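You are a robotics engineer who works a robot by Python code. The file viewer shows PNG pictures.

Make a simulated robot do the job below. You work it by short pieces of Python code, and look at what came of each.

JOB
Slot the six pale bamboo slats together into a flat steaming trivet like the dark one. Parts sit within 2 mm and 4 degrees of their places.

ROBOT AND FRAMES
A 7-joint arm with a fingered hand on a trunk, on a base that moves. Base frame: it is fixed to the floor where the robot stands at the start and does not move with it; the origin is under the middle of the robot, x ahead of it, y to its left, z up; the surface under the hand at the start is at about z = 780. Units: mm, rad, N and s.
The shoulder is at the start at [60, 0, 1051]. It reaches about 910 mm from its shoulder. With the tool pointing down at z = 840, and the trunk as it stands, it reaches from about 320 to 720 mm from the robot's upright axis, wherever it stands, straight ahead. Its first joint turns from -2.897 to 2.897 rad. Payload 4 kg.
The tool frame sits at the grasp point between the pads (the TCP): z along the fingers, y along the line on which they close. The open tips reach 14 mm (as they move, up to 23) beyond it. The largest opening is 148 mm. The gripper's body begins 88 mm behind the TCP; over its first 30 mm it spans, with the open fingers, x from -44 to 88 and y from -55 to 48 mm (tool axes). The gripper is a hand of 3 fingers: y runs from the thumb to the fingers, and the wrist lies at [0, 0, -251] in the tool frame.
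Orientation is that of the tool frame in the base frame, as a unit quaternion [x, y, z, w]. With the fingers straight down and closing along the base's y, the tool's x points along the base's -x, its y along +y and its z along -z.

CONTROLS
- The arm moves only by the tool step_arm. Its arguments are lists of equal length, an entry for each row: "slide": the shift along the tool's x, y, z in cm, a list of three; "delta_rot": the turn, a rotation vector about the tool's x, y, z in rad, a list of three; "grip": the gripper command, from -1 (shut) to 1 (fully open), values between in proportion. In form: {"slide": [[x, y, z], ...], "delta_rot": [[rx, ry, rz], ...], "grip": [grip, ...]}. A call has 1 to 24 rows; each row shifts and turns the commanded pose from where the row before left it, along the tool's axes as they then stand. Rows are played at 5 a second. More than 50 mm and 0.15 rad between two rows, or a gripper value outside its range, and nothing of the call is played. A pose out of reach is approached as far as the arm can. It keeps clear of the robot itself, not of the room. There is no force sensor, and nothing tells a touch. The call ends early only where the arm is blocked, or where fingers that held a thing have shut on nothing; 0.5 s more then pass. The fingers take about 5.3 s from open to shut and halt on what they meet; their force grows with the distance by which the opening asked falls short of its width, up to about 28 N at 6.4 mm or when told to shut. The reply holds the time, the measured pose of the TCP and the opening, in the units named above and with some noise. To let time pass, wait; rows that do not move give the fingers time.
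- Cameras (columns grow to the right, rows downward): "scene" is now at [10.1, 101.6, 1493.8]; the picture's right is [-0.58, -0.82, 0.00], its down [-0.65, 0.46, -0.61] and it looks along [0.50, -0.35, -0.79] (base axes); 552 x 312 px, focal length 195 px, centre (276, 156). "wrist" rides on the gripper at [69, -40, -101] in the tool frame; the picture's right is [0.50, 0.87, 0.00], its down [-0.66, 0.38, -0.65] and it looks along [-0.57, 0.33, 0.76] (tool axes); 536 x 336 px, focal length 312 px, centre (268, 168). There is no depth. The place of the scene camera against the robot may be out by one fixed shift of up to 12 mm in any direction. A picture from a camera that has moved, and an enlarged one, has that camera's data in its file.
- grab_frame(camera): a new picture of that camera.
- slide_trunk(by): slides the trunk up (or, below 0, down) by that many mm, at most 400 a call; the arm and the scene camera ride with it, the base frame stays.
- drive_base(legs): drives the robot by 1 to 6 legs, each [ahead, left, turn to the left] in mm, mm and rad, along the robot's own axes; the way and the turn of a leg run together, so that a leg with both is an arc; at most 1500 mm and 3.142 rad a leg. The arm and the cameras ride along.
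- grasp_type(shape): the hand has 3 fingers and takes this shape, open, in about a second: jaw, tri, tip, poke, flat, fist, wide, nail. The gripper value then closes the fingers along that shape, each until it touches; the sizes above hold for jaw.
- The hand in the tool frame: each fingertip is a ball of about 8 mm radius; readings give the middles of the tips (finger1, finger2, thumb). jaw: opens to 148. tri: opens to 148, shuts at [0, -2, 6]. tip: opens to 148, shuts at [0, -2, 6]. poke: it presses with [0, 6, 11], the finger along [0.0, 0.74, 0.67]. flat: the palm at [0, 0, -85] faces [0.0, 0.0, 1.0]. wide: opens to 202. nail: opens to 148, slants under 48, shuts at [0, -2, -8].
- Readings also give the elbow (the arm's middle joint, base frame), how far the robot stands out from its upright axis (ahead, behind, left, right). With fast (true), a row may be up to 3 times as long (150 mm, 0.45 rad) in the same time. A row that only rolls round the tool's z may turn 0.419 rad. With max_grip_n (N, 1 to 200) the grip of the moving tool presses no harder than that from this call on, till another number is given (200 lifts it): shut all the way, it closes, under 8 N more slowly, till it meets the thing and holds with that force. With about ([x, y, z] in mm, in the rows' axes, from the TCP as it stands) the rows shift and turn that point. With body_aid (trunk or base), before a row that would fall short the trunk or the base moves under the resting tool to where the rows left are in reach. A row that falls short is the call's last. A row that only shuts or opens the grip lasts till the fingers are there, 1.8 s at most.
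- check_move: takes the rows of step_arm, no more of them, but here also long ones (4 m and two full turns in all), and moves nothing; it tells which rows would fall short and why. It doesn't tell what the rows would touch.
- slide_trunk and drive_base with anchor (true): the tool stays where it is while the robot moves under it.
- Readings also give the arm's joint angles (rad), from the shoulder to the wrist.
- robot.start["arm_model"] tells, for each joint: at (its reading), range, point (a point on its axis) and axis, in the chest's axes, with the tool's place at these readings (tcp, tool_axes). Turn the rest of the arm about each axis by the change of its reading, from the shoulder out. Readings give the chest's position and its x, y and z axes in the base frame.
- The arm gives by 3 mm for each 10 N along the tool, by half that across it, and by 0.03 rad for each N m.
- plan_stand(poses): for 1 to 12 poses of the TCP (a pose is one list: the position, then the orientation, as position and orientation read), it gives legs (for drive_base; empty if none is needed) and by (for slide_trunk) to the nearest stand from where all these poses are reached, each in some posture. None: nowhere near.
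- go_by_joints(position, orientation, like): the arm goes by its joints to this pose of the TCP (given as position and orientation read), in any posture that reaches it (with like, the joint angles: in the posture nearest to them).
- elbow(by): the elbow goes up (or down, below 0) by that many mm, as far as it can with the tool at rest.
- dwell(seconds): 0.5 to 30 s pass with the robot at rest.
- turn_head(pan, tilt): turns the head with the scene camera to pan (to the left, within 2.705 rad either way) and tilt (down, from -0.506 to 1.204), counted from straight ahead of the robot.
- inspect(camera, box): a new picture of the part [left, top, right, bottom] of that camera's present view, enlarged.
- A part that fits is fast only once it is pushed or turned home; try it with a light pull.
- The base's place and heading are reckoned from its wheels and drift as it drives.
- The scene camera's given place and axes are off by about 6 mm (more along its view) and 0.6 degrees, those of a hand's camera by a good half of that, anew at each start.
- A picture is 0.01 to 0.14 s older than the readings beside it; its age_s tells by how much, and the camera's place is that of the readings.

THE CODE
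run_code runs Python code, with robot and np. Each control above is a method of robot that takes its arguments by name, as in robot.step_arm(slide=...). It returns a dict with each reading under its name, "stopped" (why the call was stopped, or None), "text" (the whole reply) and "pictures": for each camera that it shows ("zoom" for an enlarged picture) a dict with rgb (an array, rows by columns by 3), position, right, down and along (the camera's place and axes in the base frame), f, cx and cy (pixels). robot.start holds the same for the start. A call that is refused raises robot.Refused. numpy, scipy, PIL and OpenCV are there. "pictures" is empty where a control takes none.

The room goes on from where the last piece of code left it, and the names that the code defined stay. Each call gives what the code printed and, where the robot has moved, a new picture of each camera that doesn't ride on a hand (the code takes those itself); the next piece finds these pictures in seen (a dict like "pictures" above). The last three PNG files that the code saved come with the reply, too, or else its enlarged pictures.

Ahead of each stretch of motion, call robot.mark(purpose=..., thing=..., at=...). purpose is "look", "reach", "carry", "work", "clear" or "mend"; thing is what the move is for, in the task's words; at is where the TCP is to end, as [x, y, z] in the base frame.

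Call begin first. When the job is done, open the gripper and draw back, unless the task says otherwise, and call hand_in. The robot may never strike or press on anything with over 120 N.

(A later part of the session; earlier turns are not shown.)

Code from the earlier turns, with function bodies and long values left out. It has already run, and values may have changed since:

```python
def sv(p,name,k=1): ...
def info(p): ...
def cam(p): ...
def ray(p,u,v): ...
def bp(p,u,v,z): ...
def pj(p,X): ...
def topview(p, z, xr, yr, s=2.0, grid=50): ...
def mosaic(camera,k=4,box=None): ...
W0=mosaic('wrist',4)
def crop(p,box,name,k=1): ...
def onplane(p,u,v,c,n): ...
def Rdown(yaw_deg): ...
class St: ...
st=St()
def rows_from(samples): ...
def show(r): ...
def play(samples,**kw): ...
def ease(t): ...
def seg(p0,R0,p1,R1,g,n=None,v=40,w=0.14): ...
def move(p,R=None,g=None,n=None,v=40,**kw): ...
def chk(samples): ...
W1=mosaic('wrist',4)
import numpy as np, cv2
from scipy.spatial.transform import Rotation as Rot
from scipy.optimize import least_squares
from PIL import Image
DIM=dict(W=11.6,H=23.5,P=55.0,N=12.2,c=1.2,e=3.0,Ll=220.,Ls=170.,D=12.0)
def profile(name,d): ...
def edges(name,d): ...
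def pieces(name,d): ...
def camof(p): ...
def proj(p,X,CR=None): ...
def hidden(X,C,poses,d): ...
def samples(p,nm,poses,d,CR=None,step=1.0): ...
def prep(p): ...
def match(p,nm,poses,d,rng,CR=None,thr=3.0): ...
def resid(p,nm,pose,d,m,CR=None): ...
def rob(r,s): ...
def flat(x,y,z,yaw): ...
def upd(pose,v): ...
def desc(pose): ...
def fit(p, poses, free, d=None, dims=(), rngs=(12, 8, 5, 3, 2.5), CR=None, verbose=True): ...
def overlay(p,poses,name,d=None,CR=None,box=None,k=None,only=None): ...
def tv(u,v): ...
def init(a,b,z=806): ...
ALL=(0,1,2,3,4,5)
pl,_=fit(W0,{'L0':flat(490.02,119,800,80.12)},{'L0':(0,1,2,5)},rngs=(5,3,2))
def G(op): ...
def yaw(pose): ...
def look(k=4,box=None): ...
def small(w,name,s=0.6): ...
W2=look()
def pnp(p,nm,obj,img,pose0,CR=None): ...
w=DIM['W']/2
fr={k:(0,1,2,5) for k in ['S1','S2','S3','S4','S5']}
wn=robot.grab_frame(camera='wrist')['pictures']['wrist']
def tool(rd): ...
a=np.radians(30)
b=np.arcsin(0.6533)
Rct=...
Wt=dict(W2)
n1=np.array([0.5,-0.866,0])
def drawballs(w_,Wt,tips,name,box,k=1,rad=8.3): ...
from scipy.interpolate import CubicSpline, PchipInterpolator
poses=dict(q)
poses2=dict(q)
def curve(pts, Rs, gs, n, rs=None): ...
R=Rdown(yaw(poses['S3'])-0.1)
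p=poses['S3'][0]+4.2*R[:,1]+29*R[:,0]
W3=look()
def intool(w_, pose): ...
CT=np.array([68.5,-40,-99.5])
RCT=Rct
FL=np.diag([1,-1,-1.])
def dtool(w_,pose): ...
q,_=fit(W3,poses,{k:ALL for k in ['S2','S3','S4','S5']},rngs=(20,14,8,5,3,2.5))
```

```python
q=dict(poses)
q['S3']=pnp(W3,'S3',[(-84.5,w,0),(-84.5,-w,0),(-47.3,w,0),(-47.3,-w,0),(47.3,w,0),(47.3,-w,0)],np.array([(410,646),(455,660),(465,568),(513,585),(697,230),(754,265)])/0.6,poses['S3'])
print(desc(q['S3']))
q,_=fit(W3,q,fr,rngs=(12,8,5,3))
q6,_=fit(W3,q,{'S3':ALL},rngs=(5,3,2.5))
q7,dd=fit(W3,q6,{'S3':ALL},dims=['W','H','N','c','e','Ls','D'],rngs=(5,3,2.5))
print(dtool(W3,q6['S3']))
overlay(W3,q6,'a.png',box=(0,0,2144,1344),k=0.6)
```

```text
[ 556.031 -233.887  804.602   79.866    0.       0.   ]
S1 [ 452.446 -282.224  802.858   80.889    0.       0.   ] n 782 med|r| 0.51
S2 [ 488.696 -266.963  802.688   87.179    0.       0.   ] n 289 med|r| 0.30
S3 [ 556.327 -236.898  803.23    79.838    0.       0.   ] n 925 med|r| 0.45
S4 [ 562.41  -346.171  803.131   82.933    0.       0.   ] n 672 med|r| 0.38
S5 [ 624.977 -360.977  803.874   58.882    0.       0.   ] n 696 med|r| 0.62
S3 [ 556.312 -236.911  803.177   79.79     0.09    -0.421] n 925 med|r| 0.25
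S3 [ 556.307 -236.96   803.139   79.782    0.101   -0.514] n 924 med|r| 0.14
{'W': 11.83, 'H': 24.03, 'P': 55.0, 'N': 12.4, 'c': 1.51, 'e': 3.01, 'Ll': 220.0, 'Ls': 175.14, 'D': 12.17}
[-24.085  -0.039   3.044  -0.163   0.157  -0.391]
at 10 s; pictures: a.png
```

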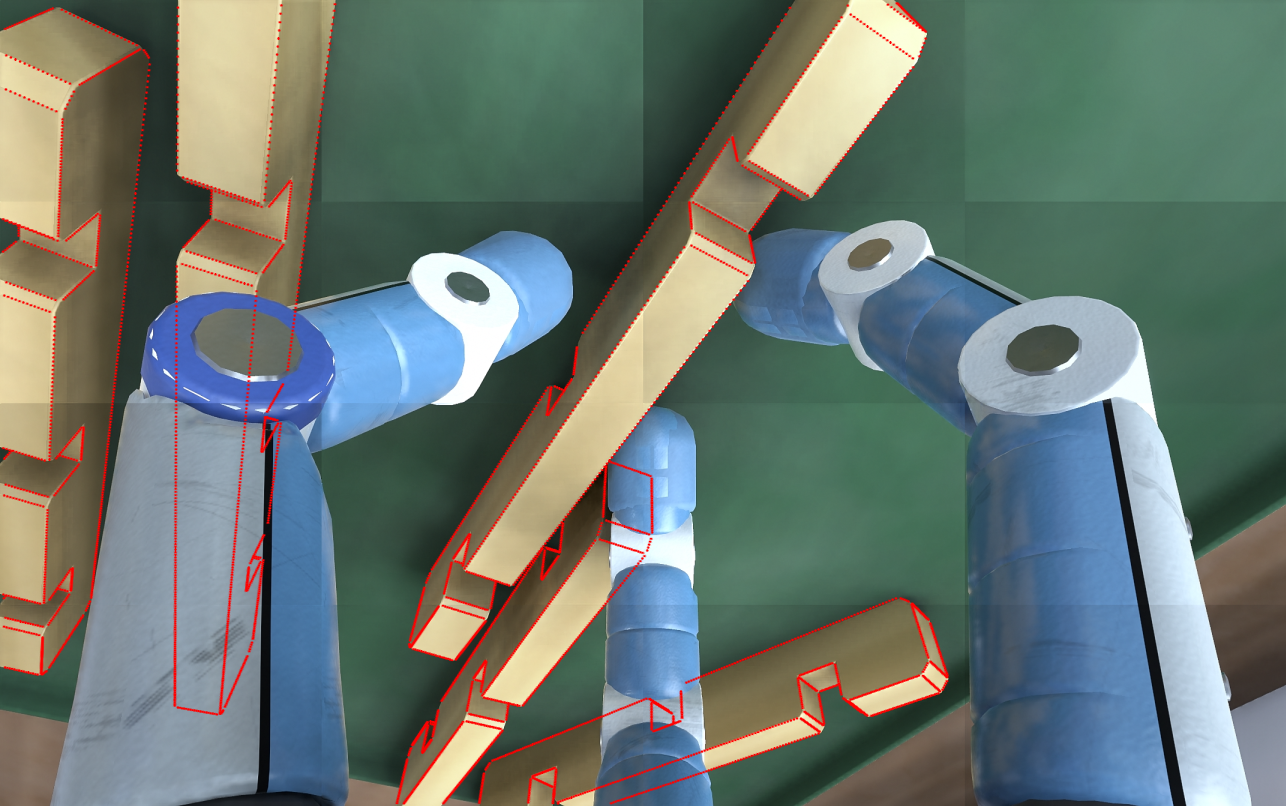

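```python
DIM.update(W=11.85,H=24.0,D=12.15)
arcs=[[(830,130),(806,170),(796,215),(802,262),(818,290),(845,315),(885,333),(862,105),(902,90)],
[(510,590),(516,555),(535,522),(568,505),(610,497),(650,504),(685,523),(707,555),(713,590)],
[(283,91),(325,97),(366,113),(398,140),(424,185),(427,240),(416,270),(395,303),(365,330)]]
arcs=[np.array(a)/1.4+[650,320] for a in arcs]
tips=np.array([[21.65,12.5,6],[-21.65,12.5,6],[0,-25,6]])
# multi-view: camera rotation error + per-view position noise, flat slats at one height
views=[(W1,None),(W2,None),(W3,None)]
names=['S1','S2','S4','S5']; Ms=[]
p1={k:flat(*v) for k,v in dict(S1=(454.02,-280.38,804.45,80.77),S2=(490.33,-265.07,804.72,87.),S3=(528.54,-243.74,804.43,80.3),S4=(563.77,-344.19,805.01,82.75),S5=(626.77,-360.35,804.75,58.51)).items()}
for w_,pp in ((W1,p1),(W2,poses2),(W3,q)):
    pp,_=fit(w_,pp,{k:ALL for k in names},rngs=(4,3,2),verbose=False); Ms.append({k:match(w_,k,pp,DIM,2) for k in names})
def f(x):
    out=[]; dR=Rot.from_rotvec(np.radians(x[:3])).as_matrix(); d={k:v*(1+x[3]/100) for k,v in DIM.items()}
    for i,w_ in enumerate((W1,W2,W3)):
        C,Rc=camof(w_); Rt=Rc.T@Rct; e=x[17+6*i:23+6*i]
        CR=(C+e[:3],Rct@dR.T@(Rot.from_rotvec(np.radians(e[3:])).as_matrix()@Rt).T)
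        for j,k in enumerate(names):
            out.append(rob(resid(w_,k,flat(q[k][0][0]+x[5+3*j],q[k][0][1]+x[6+3*j],803+x[4],yaw(q[k])+x[7+3*j]),d,Ms[i][k],CR),0.8))
        out.append(e[:3]/0.5); out.append(e[3:]/0.08)
    return np.concatenate(out)
s=least_squares(f,np.zeros(35)); print(s.x[:5],s.x[5:17],s.x[17:].reshape(3,6),np.median(np.abs(s.fun)))
RCT=Rct@Rot.from_rotvec(np.radians(s.x[:3])).as_matrix().T
def g(x):
    Wt.update(position=x[:3],right=RCT[0],down=RCT[1],along=RCT[2]); o=[]
    for T,A in zip(tips,arcs):
        for u,v in A:
            C,d=ray(Wt,u,v); o.append(np.linalg.norm(np.cross(T-C,d))-x[3])
    return np.array(o)
s2=least_squares(g,[68.5,-40,-99.5,8.3]); print(s2.x,s2.fun)
```

```text
[ 0.237  0.097  1.334  0.503 -0.837] [-4.11   1.382 -1.343 -3.501  0.713 -1.397 -5.093 -1.186 -1.44  -4.866 -3.515 -1.55 ] [[-0.12  -0.013 -0.055 -0.003 -0.008  0.124]
 [-0.175  0.087  0.033 -0.011 -0.002 -0.065]
 [ 0.295 -0.075  0.022  0.016  0.009 -0.059]] 0.3692642772491436
[  67.623  -38.353 -100.072    8.721] [-0.435 -0.473 -0.322 -0.027  0.031  0.046  0.085 -0.448 -0.372  0.215  0.476  0.706  0.199 -0.067 -0.162 -0.012 -0.152 -0.478  0.341  0.098  0.156
  0.208  0.304  0.174 -0.04  -0.088  0.038]
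at 10 s; pictures: none, as the robot has not moved
```

```python
DK=['W','H','N','c','e','Ls','Ll','D']
def f2(x,lens):
    out=[]; dR=Rot.from_rotvec(np.radians(x[:3])).as_matrix(); d=dict(DIM)
    for i,k in enumerate(DK): d[k]+=x[35+i]
    d={k:v*(1+x[3]/100) for k,v in d.items()}; L=x[43:47]*lens
    for i,w_ in enumerate((W1,W2,W3)):
        C,Rc=camof(w_); Rt=Rc.T@Rct; e=x[17+6*i:23+6*i]
        C=C+e[:3]; Rc=Rct@dR.T@(Rot.from_rotvec(np.radians(e[3:])).as_matrix()@Rt).T
        for j,k in enumerate(names):
            ps=flat(q[k][0][0]+x[5+3*j],q[k][0][1]+x[6+3*j],803+x[4],yaw(q[k])+x[7+3*j])
            I,T,uv,n=Ms[i][k]; A,B=edges(k,d); X=((A[I]+(B[I]-A[I])*T[:,None])@ps[1].T+ps[0]-C)@Rc.T; u=X[:,:2]/X[:,2:]
            u=u*(1+L[3]/100*(u**2).sum(1,keepdims=True)); u=u*w_['f']*(1+L[0]/100)+[w_['cx']+L[1],w_['cy']+L[2]]
            out.append(((u-uv)*n).sum(1))
        out.append(e[:3]/0.5); out.append(e[3:]/0.08)
    out.append(x[43:47]*0.01); out.append(x[:3]/0.4)
    return np.concatenate(out)
for lens in (np.zeros(4),np.array([0,0,0,1]),np.ones(4)):
    s=least_squares(f2,np.zeros(47),args=(lens,)); s=least_squares(f2,s.x,args=(lens,),loss='soft_l1',f_scale=0.5)
    print(s.x[:5],dict(zip(DK,np.round([DIM[k] for k in DK]+s.x[35:43],2).tolist())),s.x[43:],'\n',s.x[17:35].reshape(3,6),np.median(np.abs(s.fun)))
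```

```text
[ 0.235  0.049  1.11   0.537 -0.742] {'W': 11.9, 'H': 23.52, 'N': 12.45, 'c': 1.47, 'e': 2.95, 'Ls': 175.03, 'Ll': 220.09, 'D': 12.01} [0. 0. 0. 0.] 
 [[-0.28  -0.106 -0.044  0.004  0.003  0.142]
 [ 0.023  0.078  0.09  -0.006  0.008 -0.045]
 [ 0.217  0.023 -0.041  0.005 -0.005 -0.018]] 0.21703082726430054
[ 0.228  0.049  1.083  0.528 -0.672] {'W': 11.91, 'H': 23.53, 'N': 12.45, 'c': 1.47, 'e': 2.96, 'Ls': 175.03, 'Ll': 220.12, 'D': 12.02} [-0.     0.     0.    -0.106] 
 [[-0.277 -0.105 -0.04   0.003  0.009  0.135]
 [ 0.041  0.097  0.091 -0.01   0.011 -0.05 ]
 [ 0.179  0.006 -0.047  0.009 -0.014 -0.016]] 0.21834764139577922
[ 0.004 -0.365  0.462 -0.655 -0.712] {'W': 11.89, 'H': 23.7, 'N': 12.47, 'c': 1.47, 'e': 2.96, 'Ls': 175.01, 'Ll': 220.06, 'D': 12.09} [ 1.023  5.369 12.694 -0.028] 
 [[-0.127 -0.119  0.034  0.04   0.011  0.152]
 [ 0.375  0.378  0.049 -0.015  0.007 -0.04 ]
 [-0.102 -0.11  -0.087 -0.027 -0.015 -0.02 ]] 0.21079614026142457
at 10 s; pictures: none, as the robot has not moved
```

```python
def setcal(v):
    global RCT,CT
    RCT=Rct@Rot.from_rotvec(np.radians(v)).as_matrix().T
    s2=least_squares(lambda x:np.r_[gballs(x),(x[3]-8.4)*5],[68.5,-40,-99.5,8.3]); CT=s2.x[:3]; print('cal',v,s2.x)
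gballs=g
for v in ([0.235,0.05,0.0],[0.235,0.05,1.1],[0.235,0.05,0.7]):
    setcal(v); print(dtool(W3,q6['S3']))
```

```text
cal [0.235, 0.05, 0.0] [  67.486  -40.386 -101.467    8.508]
[-25.01   -0.846   1.321  -0.163   0.208  -0.157]
cal [0.235, 0.05, 1.1] [  68.117  -38.954 -101.185    8.523]
[-25.124  -1.198   1.599   0.937   0.206  -0.156]
cal [0.235, 0.05, 0.7] [  67.896  -39.478 -101.295    8.517]
[-25.078  -1.071   1.491   0.537   0.206  -0.156]
at 10 s; pictures: none, as the robot has not moved
```

```python
poses=dict(q); p=st.p+3.3*st.R[:,1]+4.5*st.R[:,0]
robot.mark(purpose='reach',thing='first short cross slat',at=p.tolist())
r=play(seg(st.p,st.R,p,st.R,st.g,2)+[(p,st.R,-1)],max_grip_n=15)
W4=look(); print(W4['position'])
q,_=fit(W4,poses,{k:ALL for k in ['S2','S3','S4','S5']},rngs=(14,10,8,5,3,2.5))
print(dtool(W4,q['S3']))
overlay(W4,q,'a.png',box=(0,0,2144,1344),k=0.6)
```

```text
t 12.4 pos [563.7, -207.4, 805.5] err [ 0.72  -0.225  0.7  ] rot err(deg) [-0.088 -0.073 -0.038] open 13.0 stopped None
  tips [[5.9, 6.3, 3.5], [-5.8, 6.5, 3.9], [0.1, -17.2, 6.0]] joints [-0.047, 0.988, -0.709, 1.442, 0.71, 0.977, -0.66] chest [-0.5, 0.2, 1051.2] base [-4.6, 2.5, 0.006]
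[ 538.  -132.9  905.4]
S2 [ 489.392 -265.834  804.465   87.277    0.271    0.251] n 350 med|r| 0.24
S3 [ 555.667 -235.881  805.389   79.607   -0.345   -4.131] n 925 med|r| 0.18
S4 [ 562.869 -344.844  804.539   82.892    0.143   -0.499] n 766 med|r| 0.13
S5 [ 625.924 -360.779  804.51    58.453    0.208   -1.596] n 626 med|r| 0.51
[-30.138  -5.155  -0.644   0.755   0.648  -3.934]
at 12 s; pictures: scene, a.png
```

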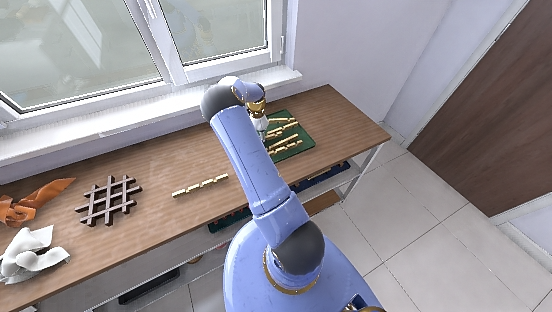

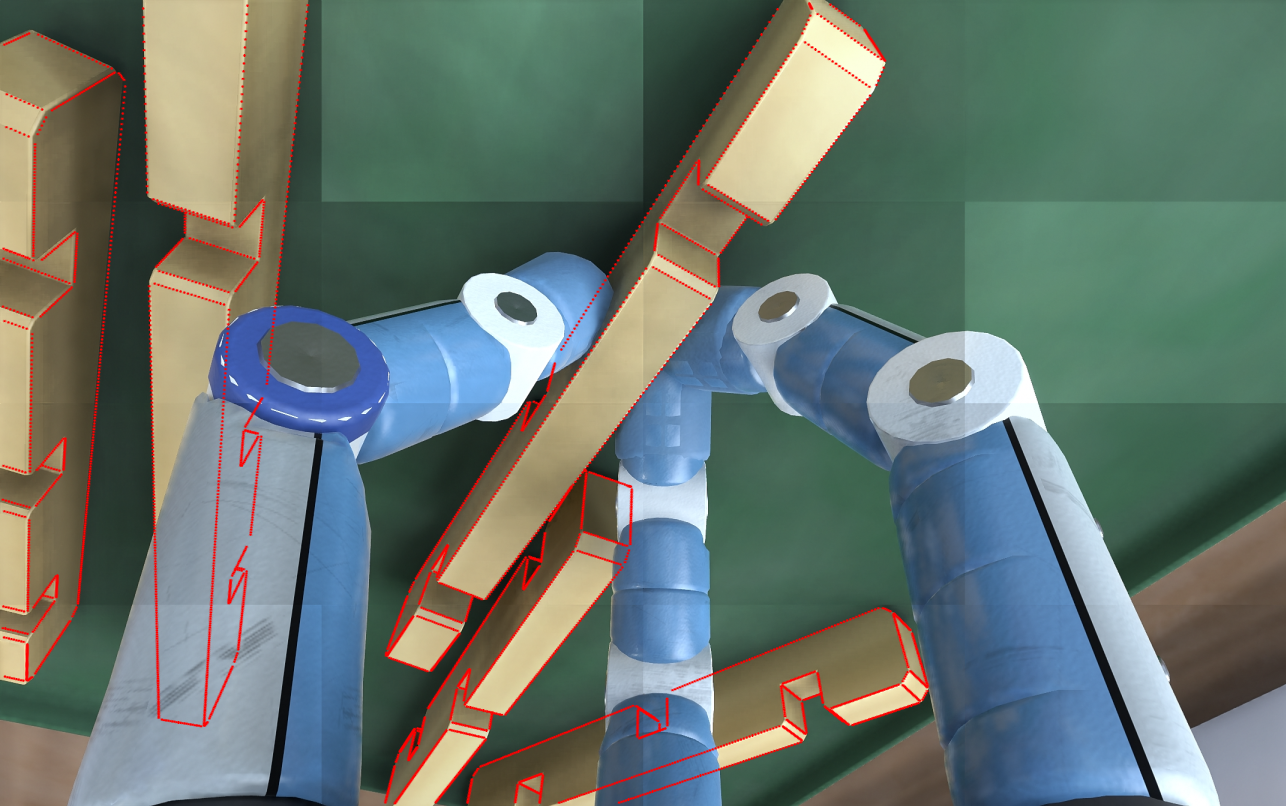

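```python
def recal(w_):
    if 'raw' not in w_: w_['raw']=camof(w_)
    C,Rc=w_['raw']; Rt=Rc.T@Rct; t1,R1=tool(w_['rd'])
    Rt=Rot.from_matrix([Rt,R1]).mean().as_matrix()
    t=0.25*(C-Rt@np.array([68.3,-39.4,-100.2]))+0.25*t1+0.5*w_.get('cmd',(t1,))[0]
    A=RCT@Rt.T; w_.update(position=t+Rt@CT,right=A[0],down=A[1],along=A[2],tool=(t,Rt)); return w_
def look(k=4,box=None):
    w_=mosaic('wrist',k,box); w_['rd']=st.last; w_['cmd']=(st.p.copy(),st.R.copy()); return recal(w_)
def toworld(w_,h): t,R=w_['tool']; return t+R@h[0],R@h[1]
def toolfor(ps,h): R=ps[1]@h[1].T; return ps[0]-R@h[0],R
held=intool(W4,q['S3'])
hL=intool(W0,pl['L0']); recal(W0); L0=toworld(W0,hL); print(desc(L0))
for k in ['S1','S2','S4','S5']: poses[k]=intool(W2,poses2[k])
recal(W2)
for k in ['S1','S2','S4','S5']:
    a=toworld(W2,poses[k]); poses[k]=flat(*a[0],yaw(a)); print(k,desc(a))
poses['L0']=flat(*L0[0],yaw(L0))
def rel(base,x,y,z,a): return base[0]+base[1]@np.array([x,y,z],float),base[1]@Rot.from_euler('z',a,degrees=True).as_matrix()
p,R=toolfor(rel(poses['L0'],55,0,33,90),held); print(p)
def maxstep(sm):
    S,D,_=rows_from(sm); return np.linalg.norm(S,axis=1).max()*10,np.linalg.norm(D,axis=1).max()
def arc(p1,R1,g,n=24,h=50,a=0.14,b=0.92,p0=None,R0=None):
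    # rise, travel and sink, blended
    p0=st.p if p0 is None else p0; R0=st.R if R0 is None else R0; p1=np.array(p1,float)
    rv=Rot.from_matrix(R0.T@R1).as_rotvec(); zt=max(p0[2]+h,p1[2]); out=[]; ss=lambda u:(lambda c:c*c*(3-2*c))(np.clip(u,0,1))
    for k in range(1,n+1):
        t=k/n; u=ease(np.clip((t-a)/(b-a),0,1)); x=p0+(p1-p0)*u
        x[2]=p0[2]+(zt-p0[2])*ss(t/(a*1.75))+(p1[2]-zt)*ss((t-0.68)/0.32)
        out.append((x,R0@Rot.from_rotvec(rv*u).as_matrix(),g))
    return out
sm=arc(p,R,-1,n=22,h=55); print(maxstep(sm),chk(sm))
robot.mark(purpose='carry',thing='first short cross slat',at=(p-[0,0,33]).tolist())
r=play(sm)
W5=look(); poses['S3']=toworld(W5,held)
overlay(W5,poses,'a.png',box=(0,0,2144,1344),k=0.6,only=['L0','S3'])
```

```text
[493.745 116.552 800.484  79.422   0.233   0.009]
S1 [ 450.617 -280.337  804.635   80.305   -0.115    0.322]
S2 [ 487.082 -265.183  804.968   86.537   -0.149    0.308]
S4 [ 559.867 -345.088  804.275   82.3     -0.126    0.318]
S5 [ 622.909 -361.746  803.772   58.01     0.016    0.342]
[475.019 180.759 832.174]
(np.float64(30.68095911162995), np.float64(0.12198814756058257)) every row is in reach
fingertips at the last pose, as now bent (base frame): [[470.0, 188.0, 828.0], [482.0, 186.0, 829.0], [472.0, 164.0, 828.0]]
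t 17.1 pos [474.5, 181.0, 832.9] err [-0.519  0.241  0.726] rot err(deg) [-0.123  0.257 -0.306] open 12.8 stopped None
  tips [[5.1, 6.3, 4.4], [-5.8, 6.5, 3.9], [0.1, -17.2, 6.0]] joints [-0.785, 0.656, -0.44, 1.826, 0.293, 0.764, -1.192] chest [-0.5, 0.3, 1050.5] base [-4.6, 2.5, 0.006]
at 17 s; pictures: scene, a.png
```

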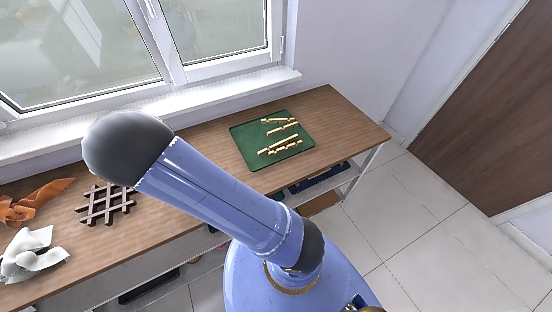

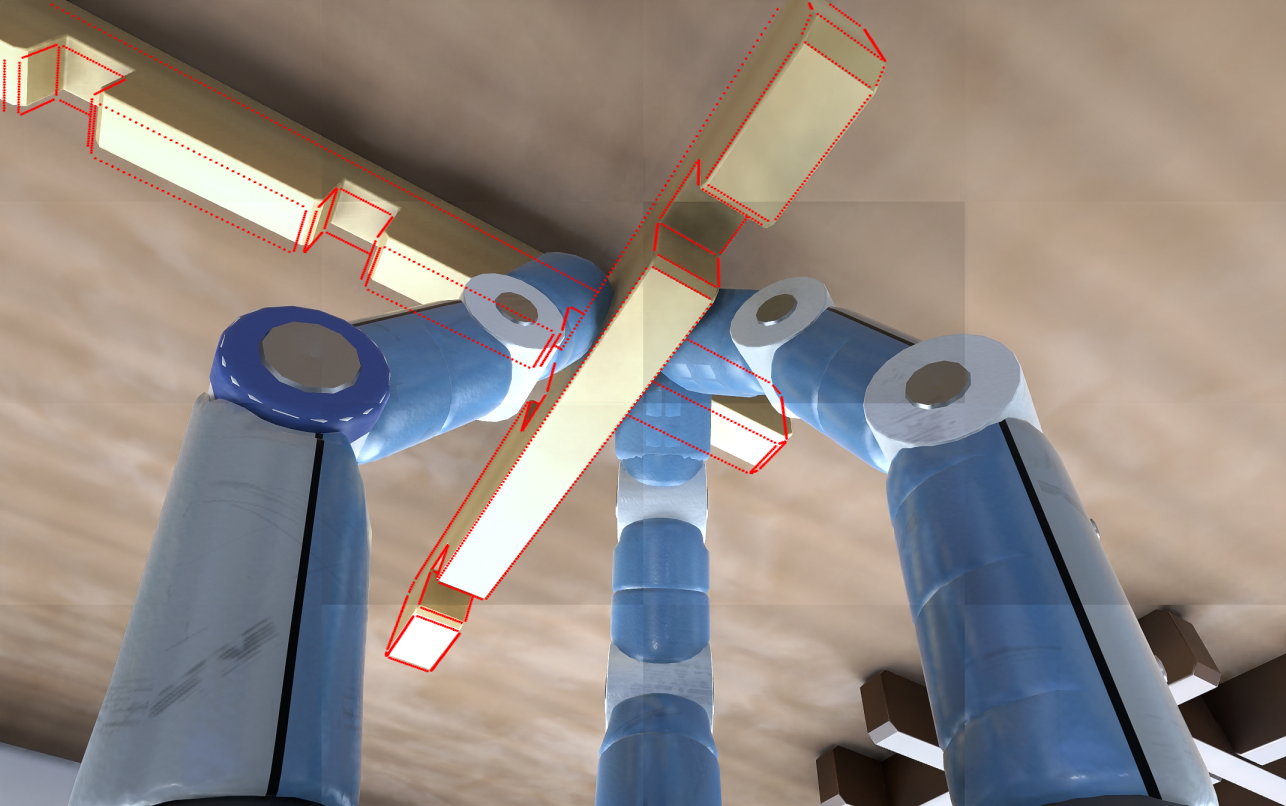

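```python
def relto(a,b): return (b[0]-a[0])@a[1],a[1].T@b[1]
q,_=fit(W5,poses,{'L0':(0,1,2,5)},rngs=(24,16,10,6,4),verbose=False)
q,_=fit(W5,q,{'L0':ALL,'S3':ALL},rngs=(14,10,6,4,3,2.5))
print(desc(relto(q['L0'],q['S3']))); print(dtool(W5,q['S3']))
overlay(W5,q,'a.png',box=(0,0,1600,1200),k=0.8,only=['L0','S3'])
```

```text
L0 [491.901 117.538 799.296  79.376   0.117  -0.553] n 633 med|r| 0.32
S3 [503.377 170.471 833.447 168.941  -0.563  -0.134] n 873 med|r| 0.22
[54.071 -1.851 34.245 89.566 -1.117 -0.247]
[-30.266  -5.211  -0.416   0.948   1.036  -4.159]
at 17 s; pictures: a.png
```

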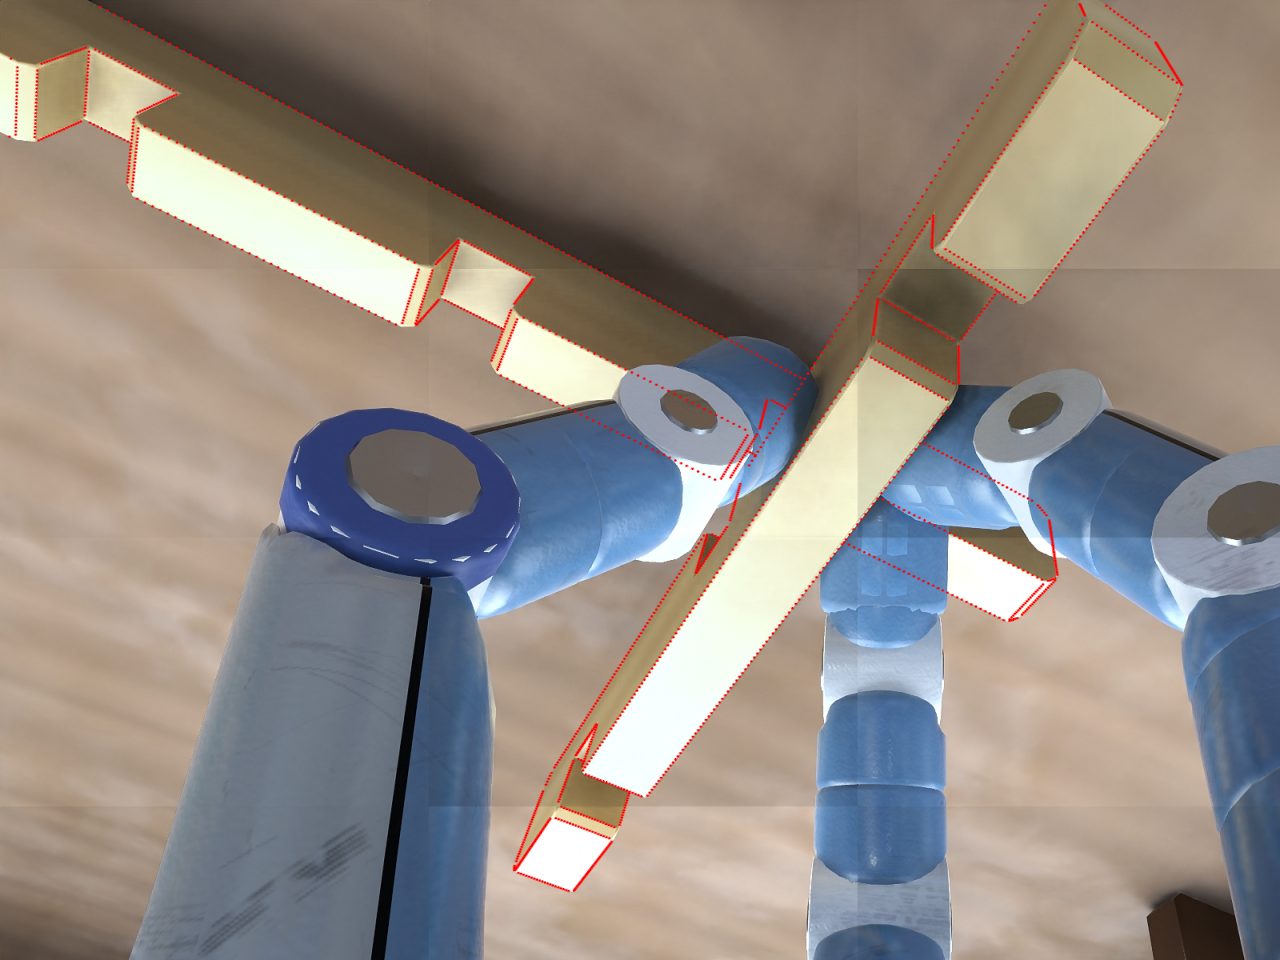

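```python
XYZA=(0,1,2,5)
def servo(w_,cur,tgt,rotgain=1.0):
    t,Rt=w_['tool']; dR=Rot.from_rotvec(rotgain*Rot.from_matrix(tgt[1]@cur[1].T).as_rotvec()).as_matrix()
    return st.p+(tgt[0]+dR@(t-cur[0])-t),dR@st.R
q['L0']=flat(*q['L0'][0],yaw(q['L0'])); q,_=fit(W5,q,{'L0':XYZA},rngs=(5,3,2.5)); poses=dict(q); held=intool(W5,q['S3'])
print(desc(relto(q['L0'],q['S3'])))
p,R=servo(W5,q['S3'],rel(q['L0'],55,0,16,90))
r=play(curve([st.p,p+[0,0,10],p],[st.R,R,R],-1,5))
W6=look(); poses['S3']=toworld(W6,held)
q,_=fit(W6,poses,{'L0':XYZA,'S3':ALL},rngs=(14,10,6,4,3,2.5))
print(desc(relto(q['L0'],q['S3']))); print(dtool(W6,q['S3']))
overlay(W6,q,'a.png',box=(0,0,1600,1200),k=0.8,only=['L0','S3'])
```

```text
L0 [491.967 117.484 799.279  79.484   0.      0.   ] n 633 med|r| 0.62
[54.179 -1.549 34.168 89.456 -0.563 -0.134]
t 18.3 pos [472.2, 184.4, 814.3] err [-1.36   2.832  0.603] rot err(deg) [-0.041  0.358 -0.266] open 12.8 stopped None
  tips [[5.1, 6.3, 4.4], [-5.8, 6.5, 3.9], [0.1, -17.2, 6.0]] joints [-0.78, 0.689, -0.421, 1.838, 0.3, 0.712, -1.196] chest [-0.5, 0.4, 1050.5] base [-4.6, 2.5, 0.006]
L0 [492.372 117.609 799.966  79.435   0.      0.   ] n 585 med|r| 0.74
S3 [501.771 172.029 815.146 169.303  -0.109   0.004] n 916 med|r| 0.21
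[55.221  0.738 15.18  89.868 -0.109  0.004]
[-30.279  -5.293  -0.389   1.132   1.037  -4.147]
at 18 s; pictures: scene, a.png
```

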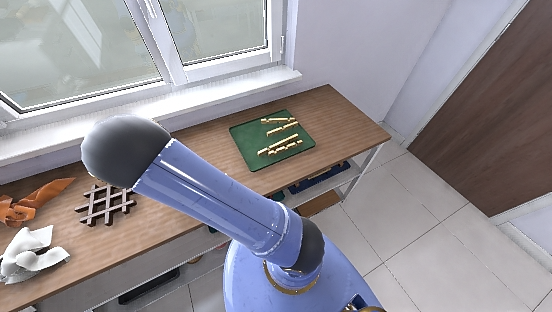

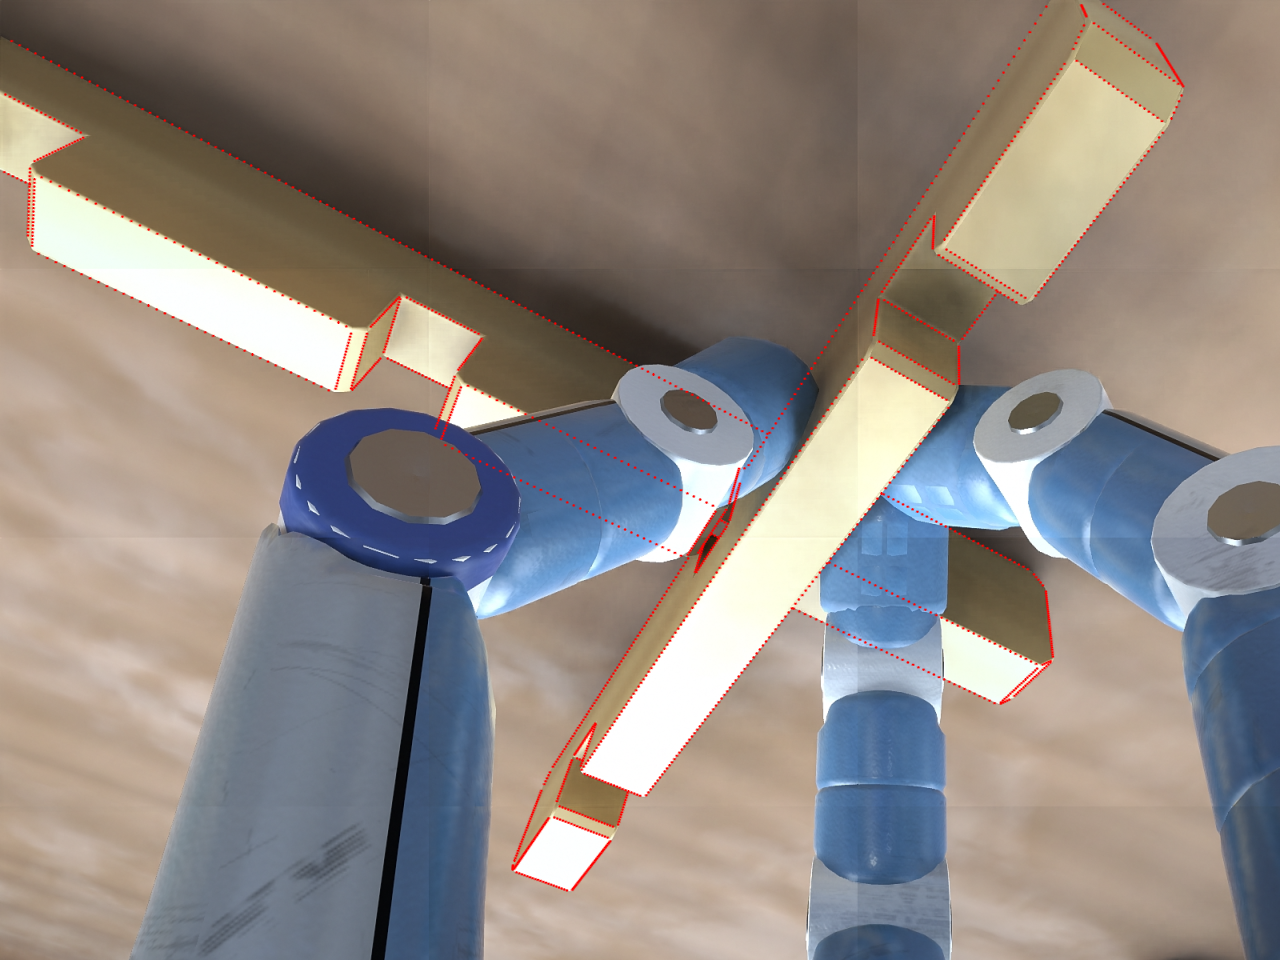

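```python
for w_,pp in ((W5,dict(poses,S3=toworld(W5,held))),(W6,q)):
    a,_=fit(w_,pp,{'L0':ALL,'S3':ALL},rngs=(4,3,2.5)); print(desc(relto(a['L0'],a['S3'])))
    a,_=fit(w_,a,{'L0':ALL,'S3':ALL},dims=DK,rngs=(4,3,2.5)); print(desc(relto(a['L0'],a['S3'])))
```

```text
L0 [491.901 117.538 799.296  79.376   0.117  -0.553] n 633 med|r| 0.32
S3 [503.377 170.471 833.447 168.941  -0.563  -0.134] n 873 med|r| 0.22
[54.071 -1.851 34.245 89.566 -1.117 -0.247]
L0 [491.942 117.513 799.212  79.349   0.159  -0.296] n 631 med|r| 0.17
S3 [503.355 170.46  833.489 168.947  -0.588  -0.055] n 863 med|r| 0.22
{'W': 11.82, 'H': 23.83, 'P': 55.0, 'N': 12.36, 'c': 1.5, 'e': 3.01, 'Ll': 220.32, 'Ls': 175.01, 'D': 12.09}
[54.049 -1.609 34.42  89.599 -0.885 -0.212]
L0 [492.186 117.667 800.009  79.414   0.06   -0.678] n 584 med|r| 0.34
S3 [501.771 172.029 815.146 169.303  -0.109   0.004] n 916 med|r| 0.21
[55.182  0.384 15.201 89.889 -0.787 -0.054]
L0 [492.156 117.663 800.021  79.459   0.003  -0.609] n 588 med|r| 0.27
S3 [501.732 172.013 815.214 169.309  -0.143   0.035] n 918 med|r| 0.23
{'W': 11.81, 'H': 23.96, 'P': 55.0, 'N': 12.37, 'c': 1.5, 'e': 2.98, 'Ll': 219.74, 'Ls': 174.95, 'D': 12.19}
[55.184  0.366 15.2   89.85  -0.753  0.033]
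at 18 s; pictures: none, as the robot has not moved
```

```python
DIM.update(W=11.82,N=12.37,H=23.95)
def mid(a,b): return (a[0]+b[0])/2,Rot.from_matrix([a[1],b[1]]).mean().as_matrix()
poses=dict(q); held=intool(W6,q['S3']); Lm=mid(q['L0'],a['L0'])
p,R=servo(W6,q['S3'],rel(Lm,55,0,-0.5,90))
robot.mark(purpose='work',thing='first short cross slat into its notch',at=p.tolist())
r=play([(p+[0,0,z],R,-1) for z in (13.5,11.5,9,6,3,1,0)])
W7=look(); poses['S3']=toworld(W7,held)
q,_=fit(W7,poses,{'L0':XYZA,'S3':ALL},rngs=(14,10,6,4,3,2.5))
print(desc(relto(q['L0'],q['S3']))); print(dtool(W7,q['S3']))
a,_=fit(W7,q,{'L0':ALL,'S3':ALL},rngs=(4,3,2.5)); print(desc(relto(a['L0'],a['S3'])))
overlay(W7,q,'a.png',box=(0,0,1600,1200),k=0.8,only=['L0','S3'])
```

```text
t 19.8 pos [474.2, 182.9, 802.4] err [0.088 1.73  4.576] rot err(deg) [ 0.385 -0.51   0.098] open 12.7 stopped None
  tips [[6.5, 5.8, 3.7], [-5.2, 4.5, 4.3], [0.1, -17.2, 6.0]] joints [-0.77, 0.705, -0.407, 1.852, 0.307, 0.658, -1.208] chest [-1.0, 0.5, 1050.6] base [-4.6, 2.5, 0.006]
L0 [493.346 117.443 796.57   78.74    0.      0.   ] n 479 med|r| 0.59
S3 [503.03  171.513 802.444 169.611   2.231  -0.551] n 879 med|r| 0.21
[54.921  1.06   5.874 90.871  2.231 -0.551]
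[-29.918  -5.665  -0.95    1.416  -0.12   -4.127]
L0 [493.067 117.494 796.668  78.742  -0.065  -0.782] n 483 med|r| 0.36
S3 [503.03  171.513 802.444 169.611   2.231  -0.551] n 878 med|r| 0.20
[54.931  0.696  5.724 90.871  1.448 -0.498]
at 20 s; pictures: scene, a.png
```

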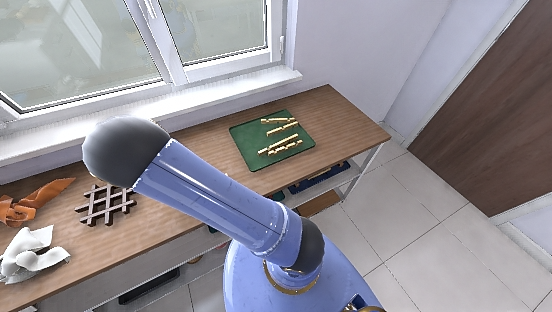

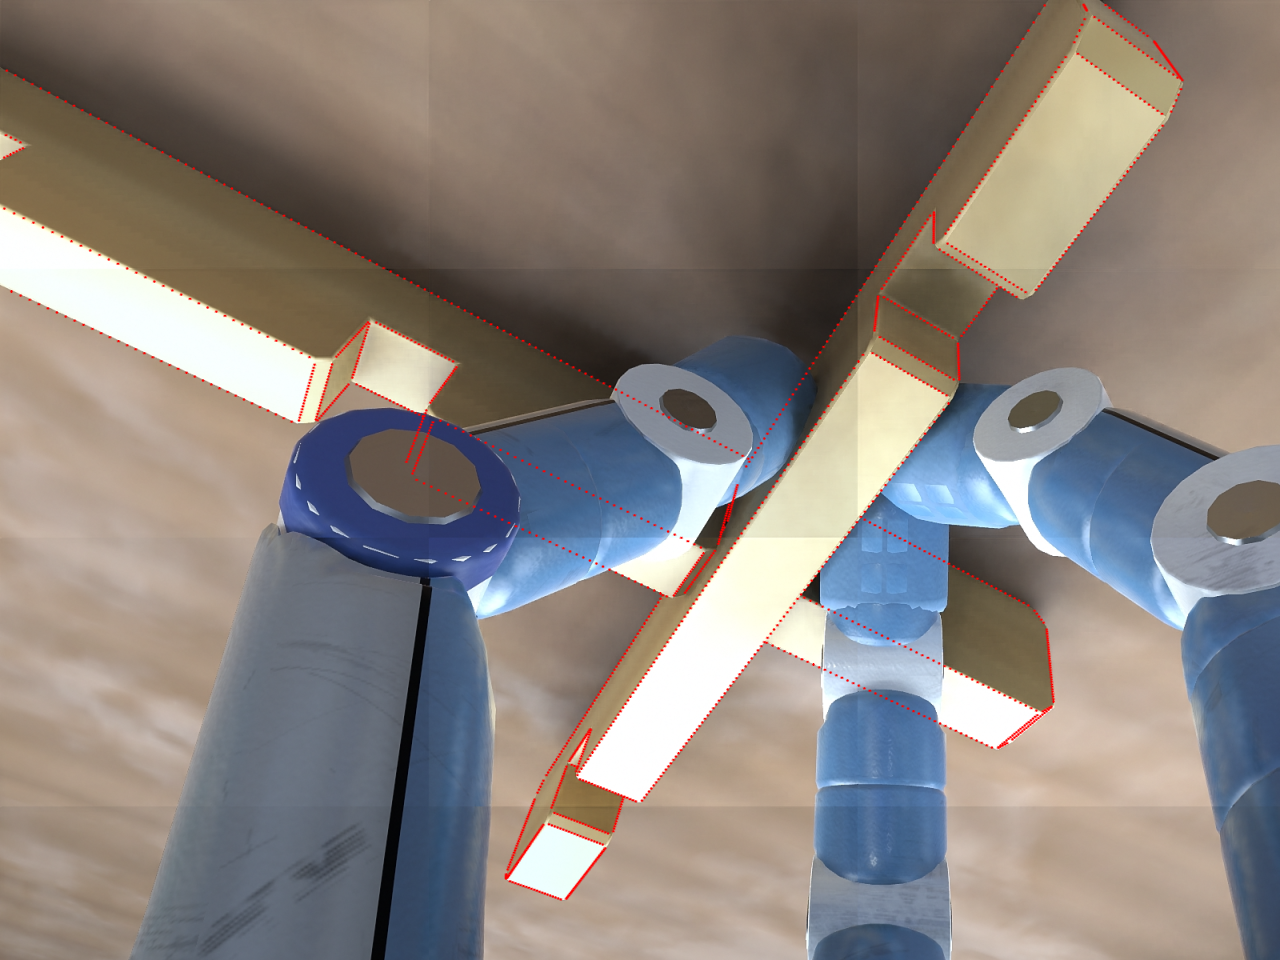

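```python
poses=dict(q); ZT=799.7
X=rel(q['L0'],55,0,0,90)[0]; X[2]=ZT; R=Rdown(169.0)
pp=X-3*R[:,1]+[0,0,14]
p0=st.p+[0,0,4]
robot.mark(purpose='work',thing='press first cross slat home',at=pp.tolist())
sm=[(p0,st.R,G(28)),(p0,st.R,G(28))]+curve([p0,np.r_[p0[:2],pp[2]+8],pp+[0,0,11]],[st.R,st.R,R],[G(28),-1],8)
r=play(sm)
W8=look()
for k in ('L0','S3'): poses[k]=(q[k][0]+[0,0,3],q[k][1])
overlay(W8,poses,'a.png',box=(0,0,1600,1200),k=0.8,only=['L0','S3'])
q,_=fit(W8,poses,{'L0':XYZA,'S3':XYZA},rngs=(20,14,10,6),verbose=False)
q,_=fit(W8,q,{'L0':XYZA,'S3':ALL},rngs=(14,10,6,4,3,2.5))
print(desc(relto(q['L0'],q['S3']))); print(dtool(W8,q['S3']))
overlay(W8,q,'a.png',box=(0,0,1600,1200),k=0.8,only=['L0','S3'])
```

```text
t 22.3 pos [502.8, 169.0, 825.1] err [-0.713  0.561  0.4  ] rot err(deg) [-0.125 -0.103  0.217] open 0.0 stopped None
  tips [[7.3, 4.0, 7.0], [-7.0, 3.9, 7.1], [-1.3, -7.7, 7.3]] joints [-0.644, 0.689, -0.37, 1.766, 0.339, 0.749, -1.283] chest [0.2, -0.1, 1050.0] base [-4.6, 2.5, 0.006]
L0 [492.481 117.57  799.963  78.644   0.      0.   ] n 467 med|r| 0.34
S3 [503.18  171.318 800.204 170.197  -0.054  -0.34 ] n 520 med|r| 0.21
[54.802  0.094  0.241 91.554 -0.054 -0.34 ]
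[ 0.614  2.968 24.434 -0.938  0.173 -0.439]
at 22 s; pictures: scene, a.png
```

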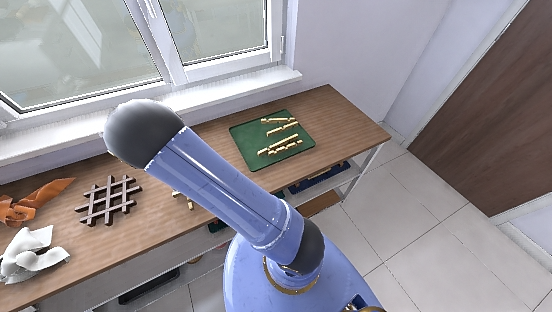

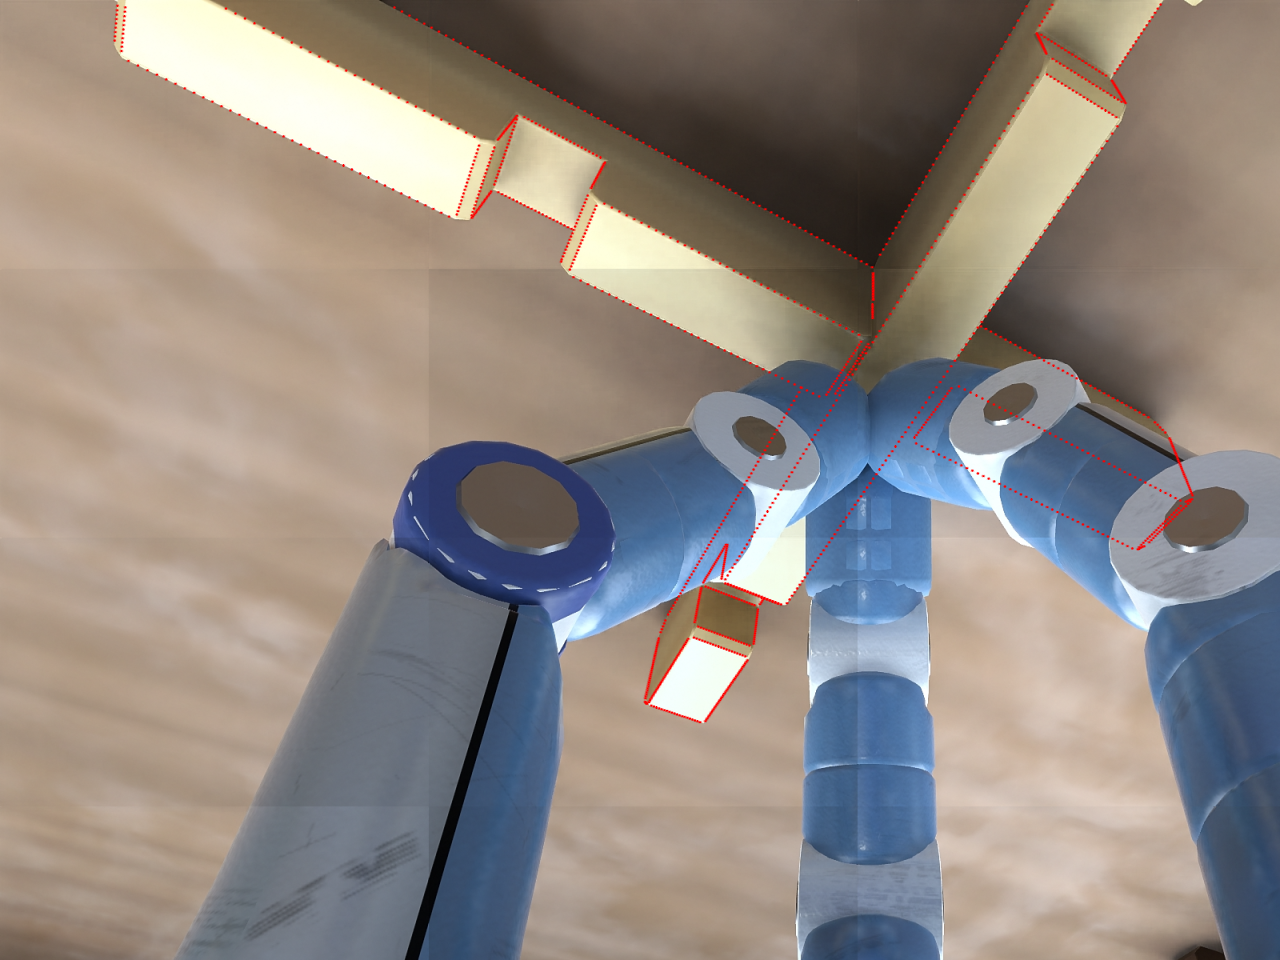

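```python
poses=dict(q); R=st.R
r=play([(pp+[0,0,z],R,-1) for z in (6,1,-2.5,-4.5)])
W9=look()
t,Rt=W9['tool']; dz=np.array(r['position'])-t; W9['tool']=(t+dz,Rt); W9['position']=W9['position']+dz
q,_=fit(W9,poses,{'L0':XYZA,'S3':XYZA},rngs=(20,14,10,6,4,3))
print(desc(relto(q['L0'],q['S3']))); print(dtool(W9,q['S3']))
overlay(W9,q,'a.png',box=(0,0,1600,1200),k=0.8,only=['L0','S3'])
R5=Rdown(yaw(poses['S5'])); p5=poses['S5'][0]+5.2*R5[:,1]; p5[2]=804
print(chk([(st.p+[0,0,50],st.R,-0.5),(p5+[0,0,45],R5,-0.5),(p5,R5,-0.5)]))
```

```text
t 23.6 pos [504.2, 169.8, 818.9] err [0.687 1.361 9.7  ] rot err(deg) [-0.055 -0.57   0.217] open 0.0 stopped None
  tips [[5.4, 3.4, 6.1], [-6.0, 2.5, 5.5], [-0.7, -7.9, 5.8]] joints [-0.635, 0.702, -0.358, 1.768, 0.344, 0.73, -1.288] chest [0.0, 0.9, 1049.8] base [-4.6, 2.5, 0.006]
L0 [492.806 118.288 800.186  78.937   0.      0.   ] n 466 med|r| 0.46
S3 [503.116 172.069 800.757 170.246  -0.054  -0.34 ] n 542 med|r| 0.21
[54.761  0.201  0.571 91.309 -0.054 -0.34 ]
[ 1.645  2.015 18.131 -0.949  0.557 -0.305]
would fall short: row 2, 3 (row 2: the arm is stretched; short by 16.0 mm and 0.052 rad; no clear posture reaches the last pose from here; it does with the base 100.0 mm ahead and 0.0 to the left; it does with the tool turned by [-0.14, -0.227, 0.0] rad about the base axes; with body_aid the robot looks for a place from which the rows are in reach)
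fingertips at the last pose, as now bent (base frame): [[632.0, -360.0, 799.0], [626.0, -369.0, 799.0], [621.0, -360.0, 799.0]]
at 24 s; pictures: scene, a.png
```

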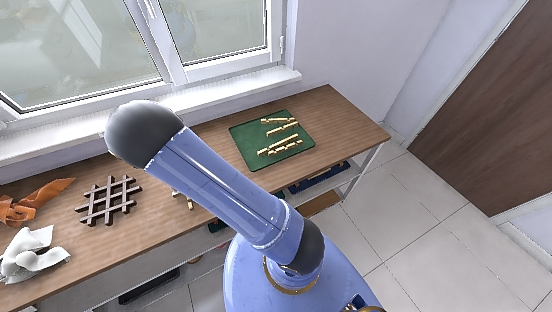

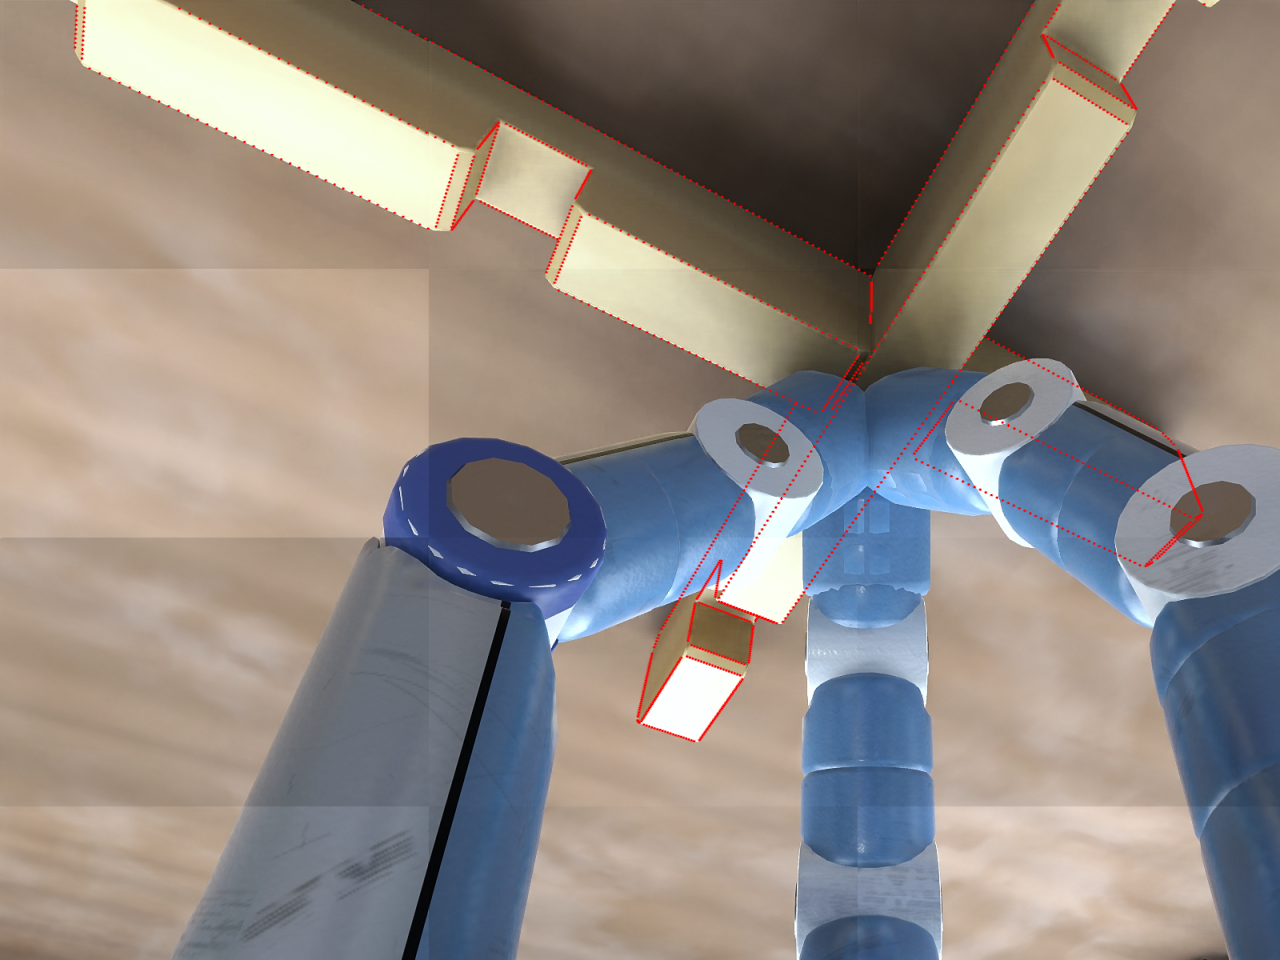

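```python
poses['L0']=flat(492.6,117.8,800,78.8); poses['S3']=rel(poses['L0'],54.8,0.1,0,91.4)
p5=poses['S5'][0]+5.2*R5[:,1]+30*R5[:,0]; p5[2]=804.5
shift=np.array([-12,-140,0.])
robot.mark(purpose='reach',thing='second short cross slat',at=p5.tolist())
sm=arc(p5+[0,0,60]-shift,R5,G(34),n=24,h=55); sm[0]=(sm[0][0],sm[0][1],-1); sm[1]=(sm[1][0],sm[1][1],-1)
print(maxstep(sm),chk(sm))
if maxstep(sm)[1]<0.15:
    r=play(sm); c0=np.array(r['chest position'])
    r=robot.drive_base(legs=[[-12,-140,0]]); print(r['text'])
```

```text
(np.float64(28.1091363032777), np.float64(0.13695928319726003)) every row is in reach
fingertips at the last pose, as now bent (base frame): [[660.0, -194.0, 860.0], [654.0, -204.0, 860.0], [649.0, -195.0, 860.0]]
t 28.7 pos [655.2, -198.6, 864.6] err [-0.012  0.456  0.1  ] rot err(deg) [-0.011  0.256 -0.112] open 35.0 stopped None
  tips [[22.2, 12.5, 6.6], [-21.5, 12.3, 5.7], [0.1, -24.9, 6.3]] joints [0.04, 1.155, -0.757, 0.845, 0.7, 1.344, -0.037] chest [0.3, 0.3, 1049.8] base [-4.6, 2.5, 0.006]
time_s: 30.4
position: [644.3, -343.4, 865.0]
orientation: [0.874, 0.485, -0.001, -0.002]
opening: 35.0
shape: jaw
fingertips: [[22.2, 12.5, 6.6], [-21.5, 12.3, 5.7], [0.1, -24.9, 6.3]]
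joint angles: [0.04, 1.154, -0.757, 0.846, 0.7, 1.342, -0.038]
elbow: [365.5, -180.3, 1163.8]
trunk travel left (down, up): [-486.0, 104.0]
robot x, y, heading: [-12.0, -145.3, -0.001]
stands out: [718.0, 299.0, 305.0, 273.0]
chest position: [-13.2, -145.7, 1049.4]
chest axes: [[1.0, 0.0005, -0.0001], [-0.0005, 1.0, 0.0003], [0.0001, -0.0003, 1.0]]
head pan, tilt: [-0.614, 0.913]
at 30 s; pictures: scene
```

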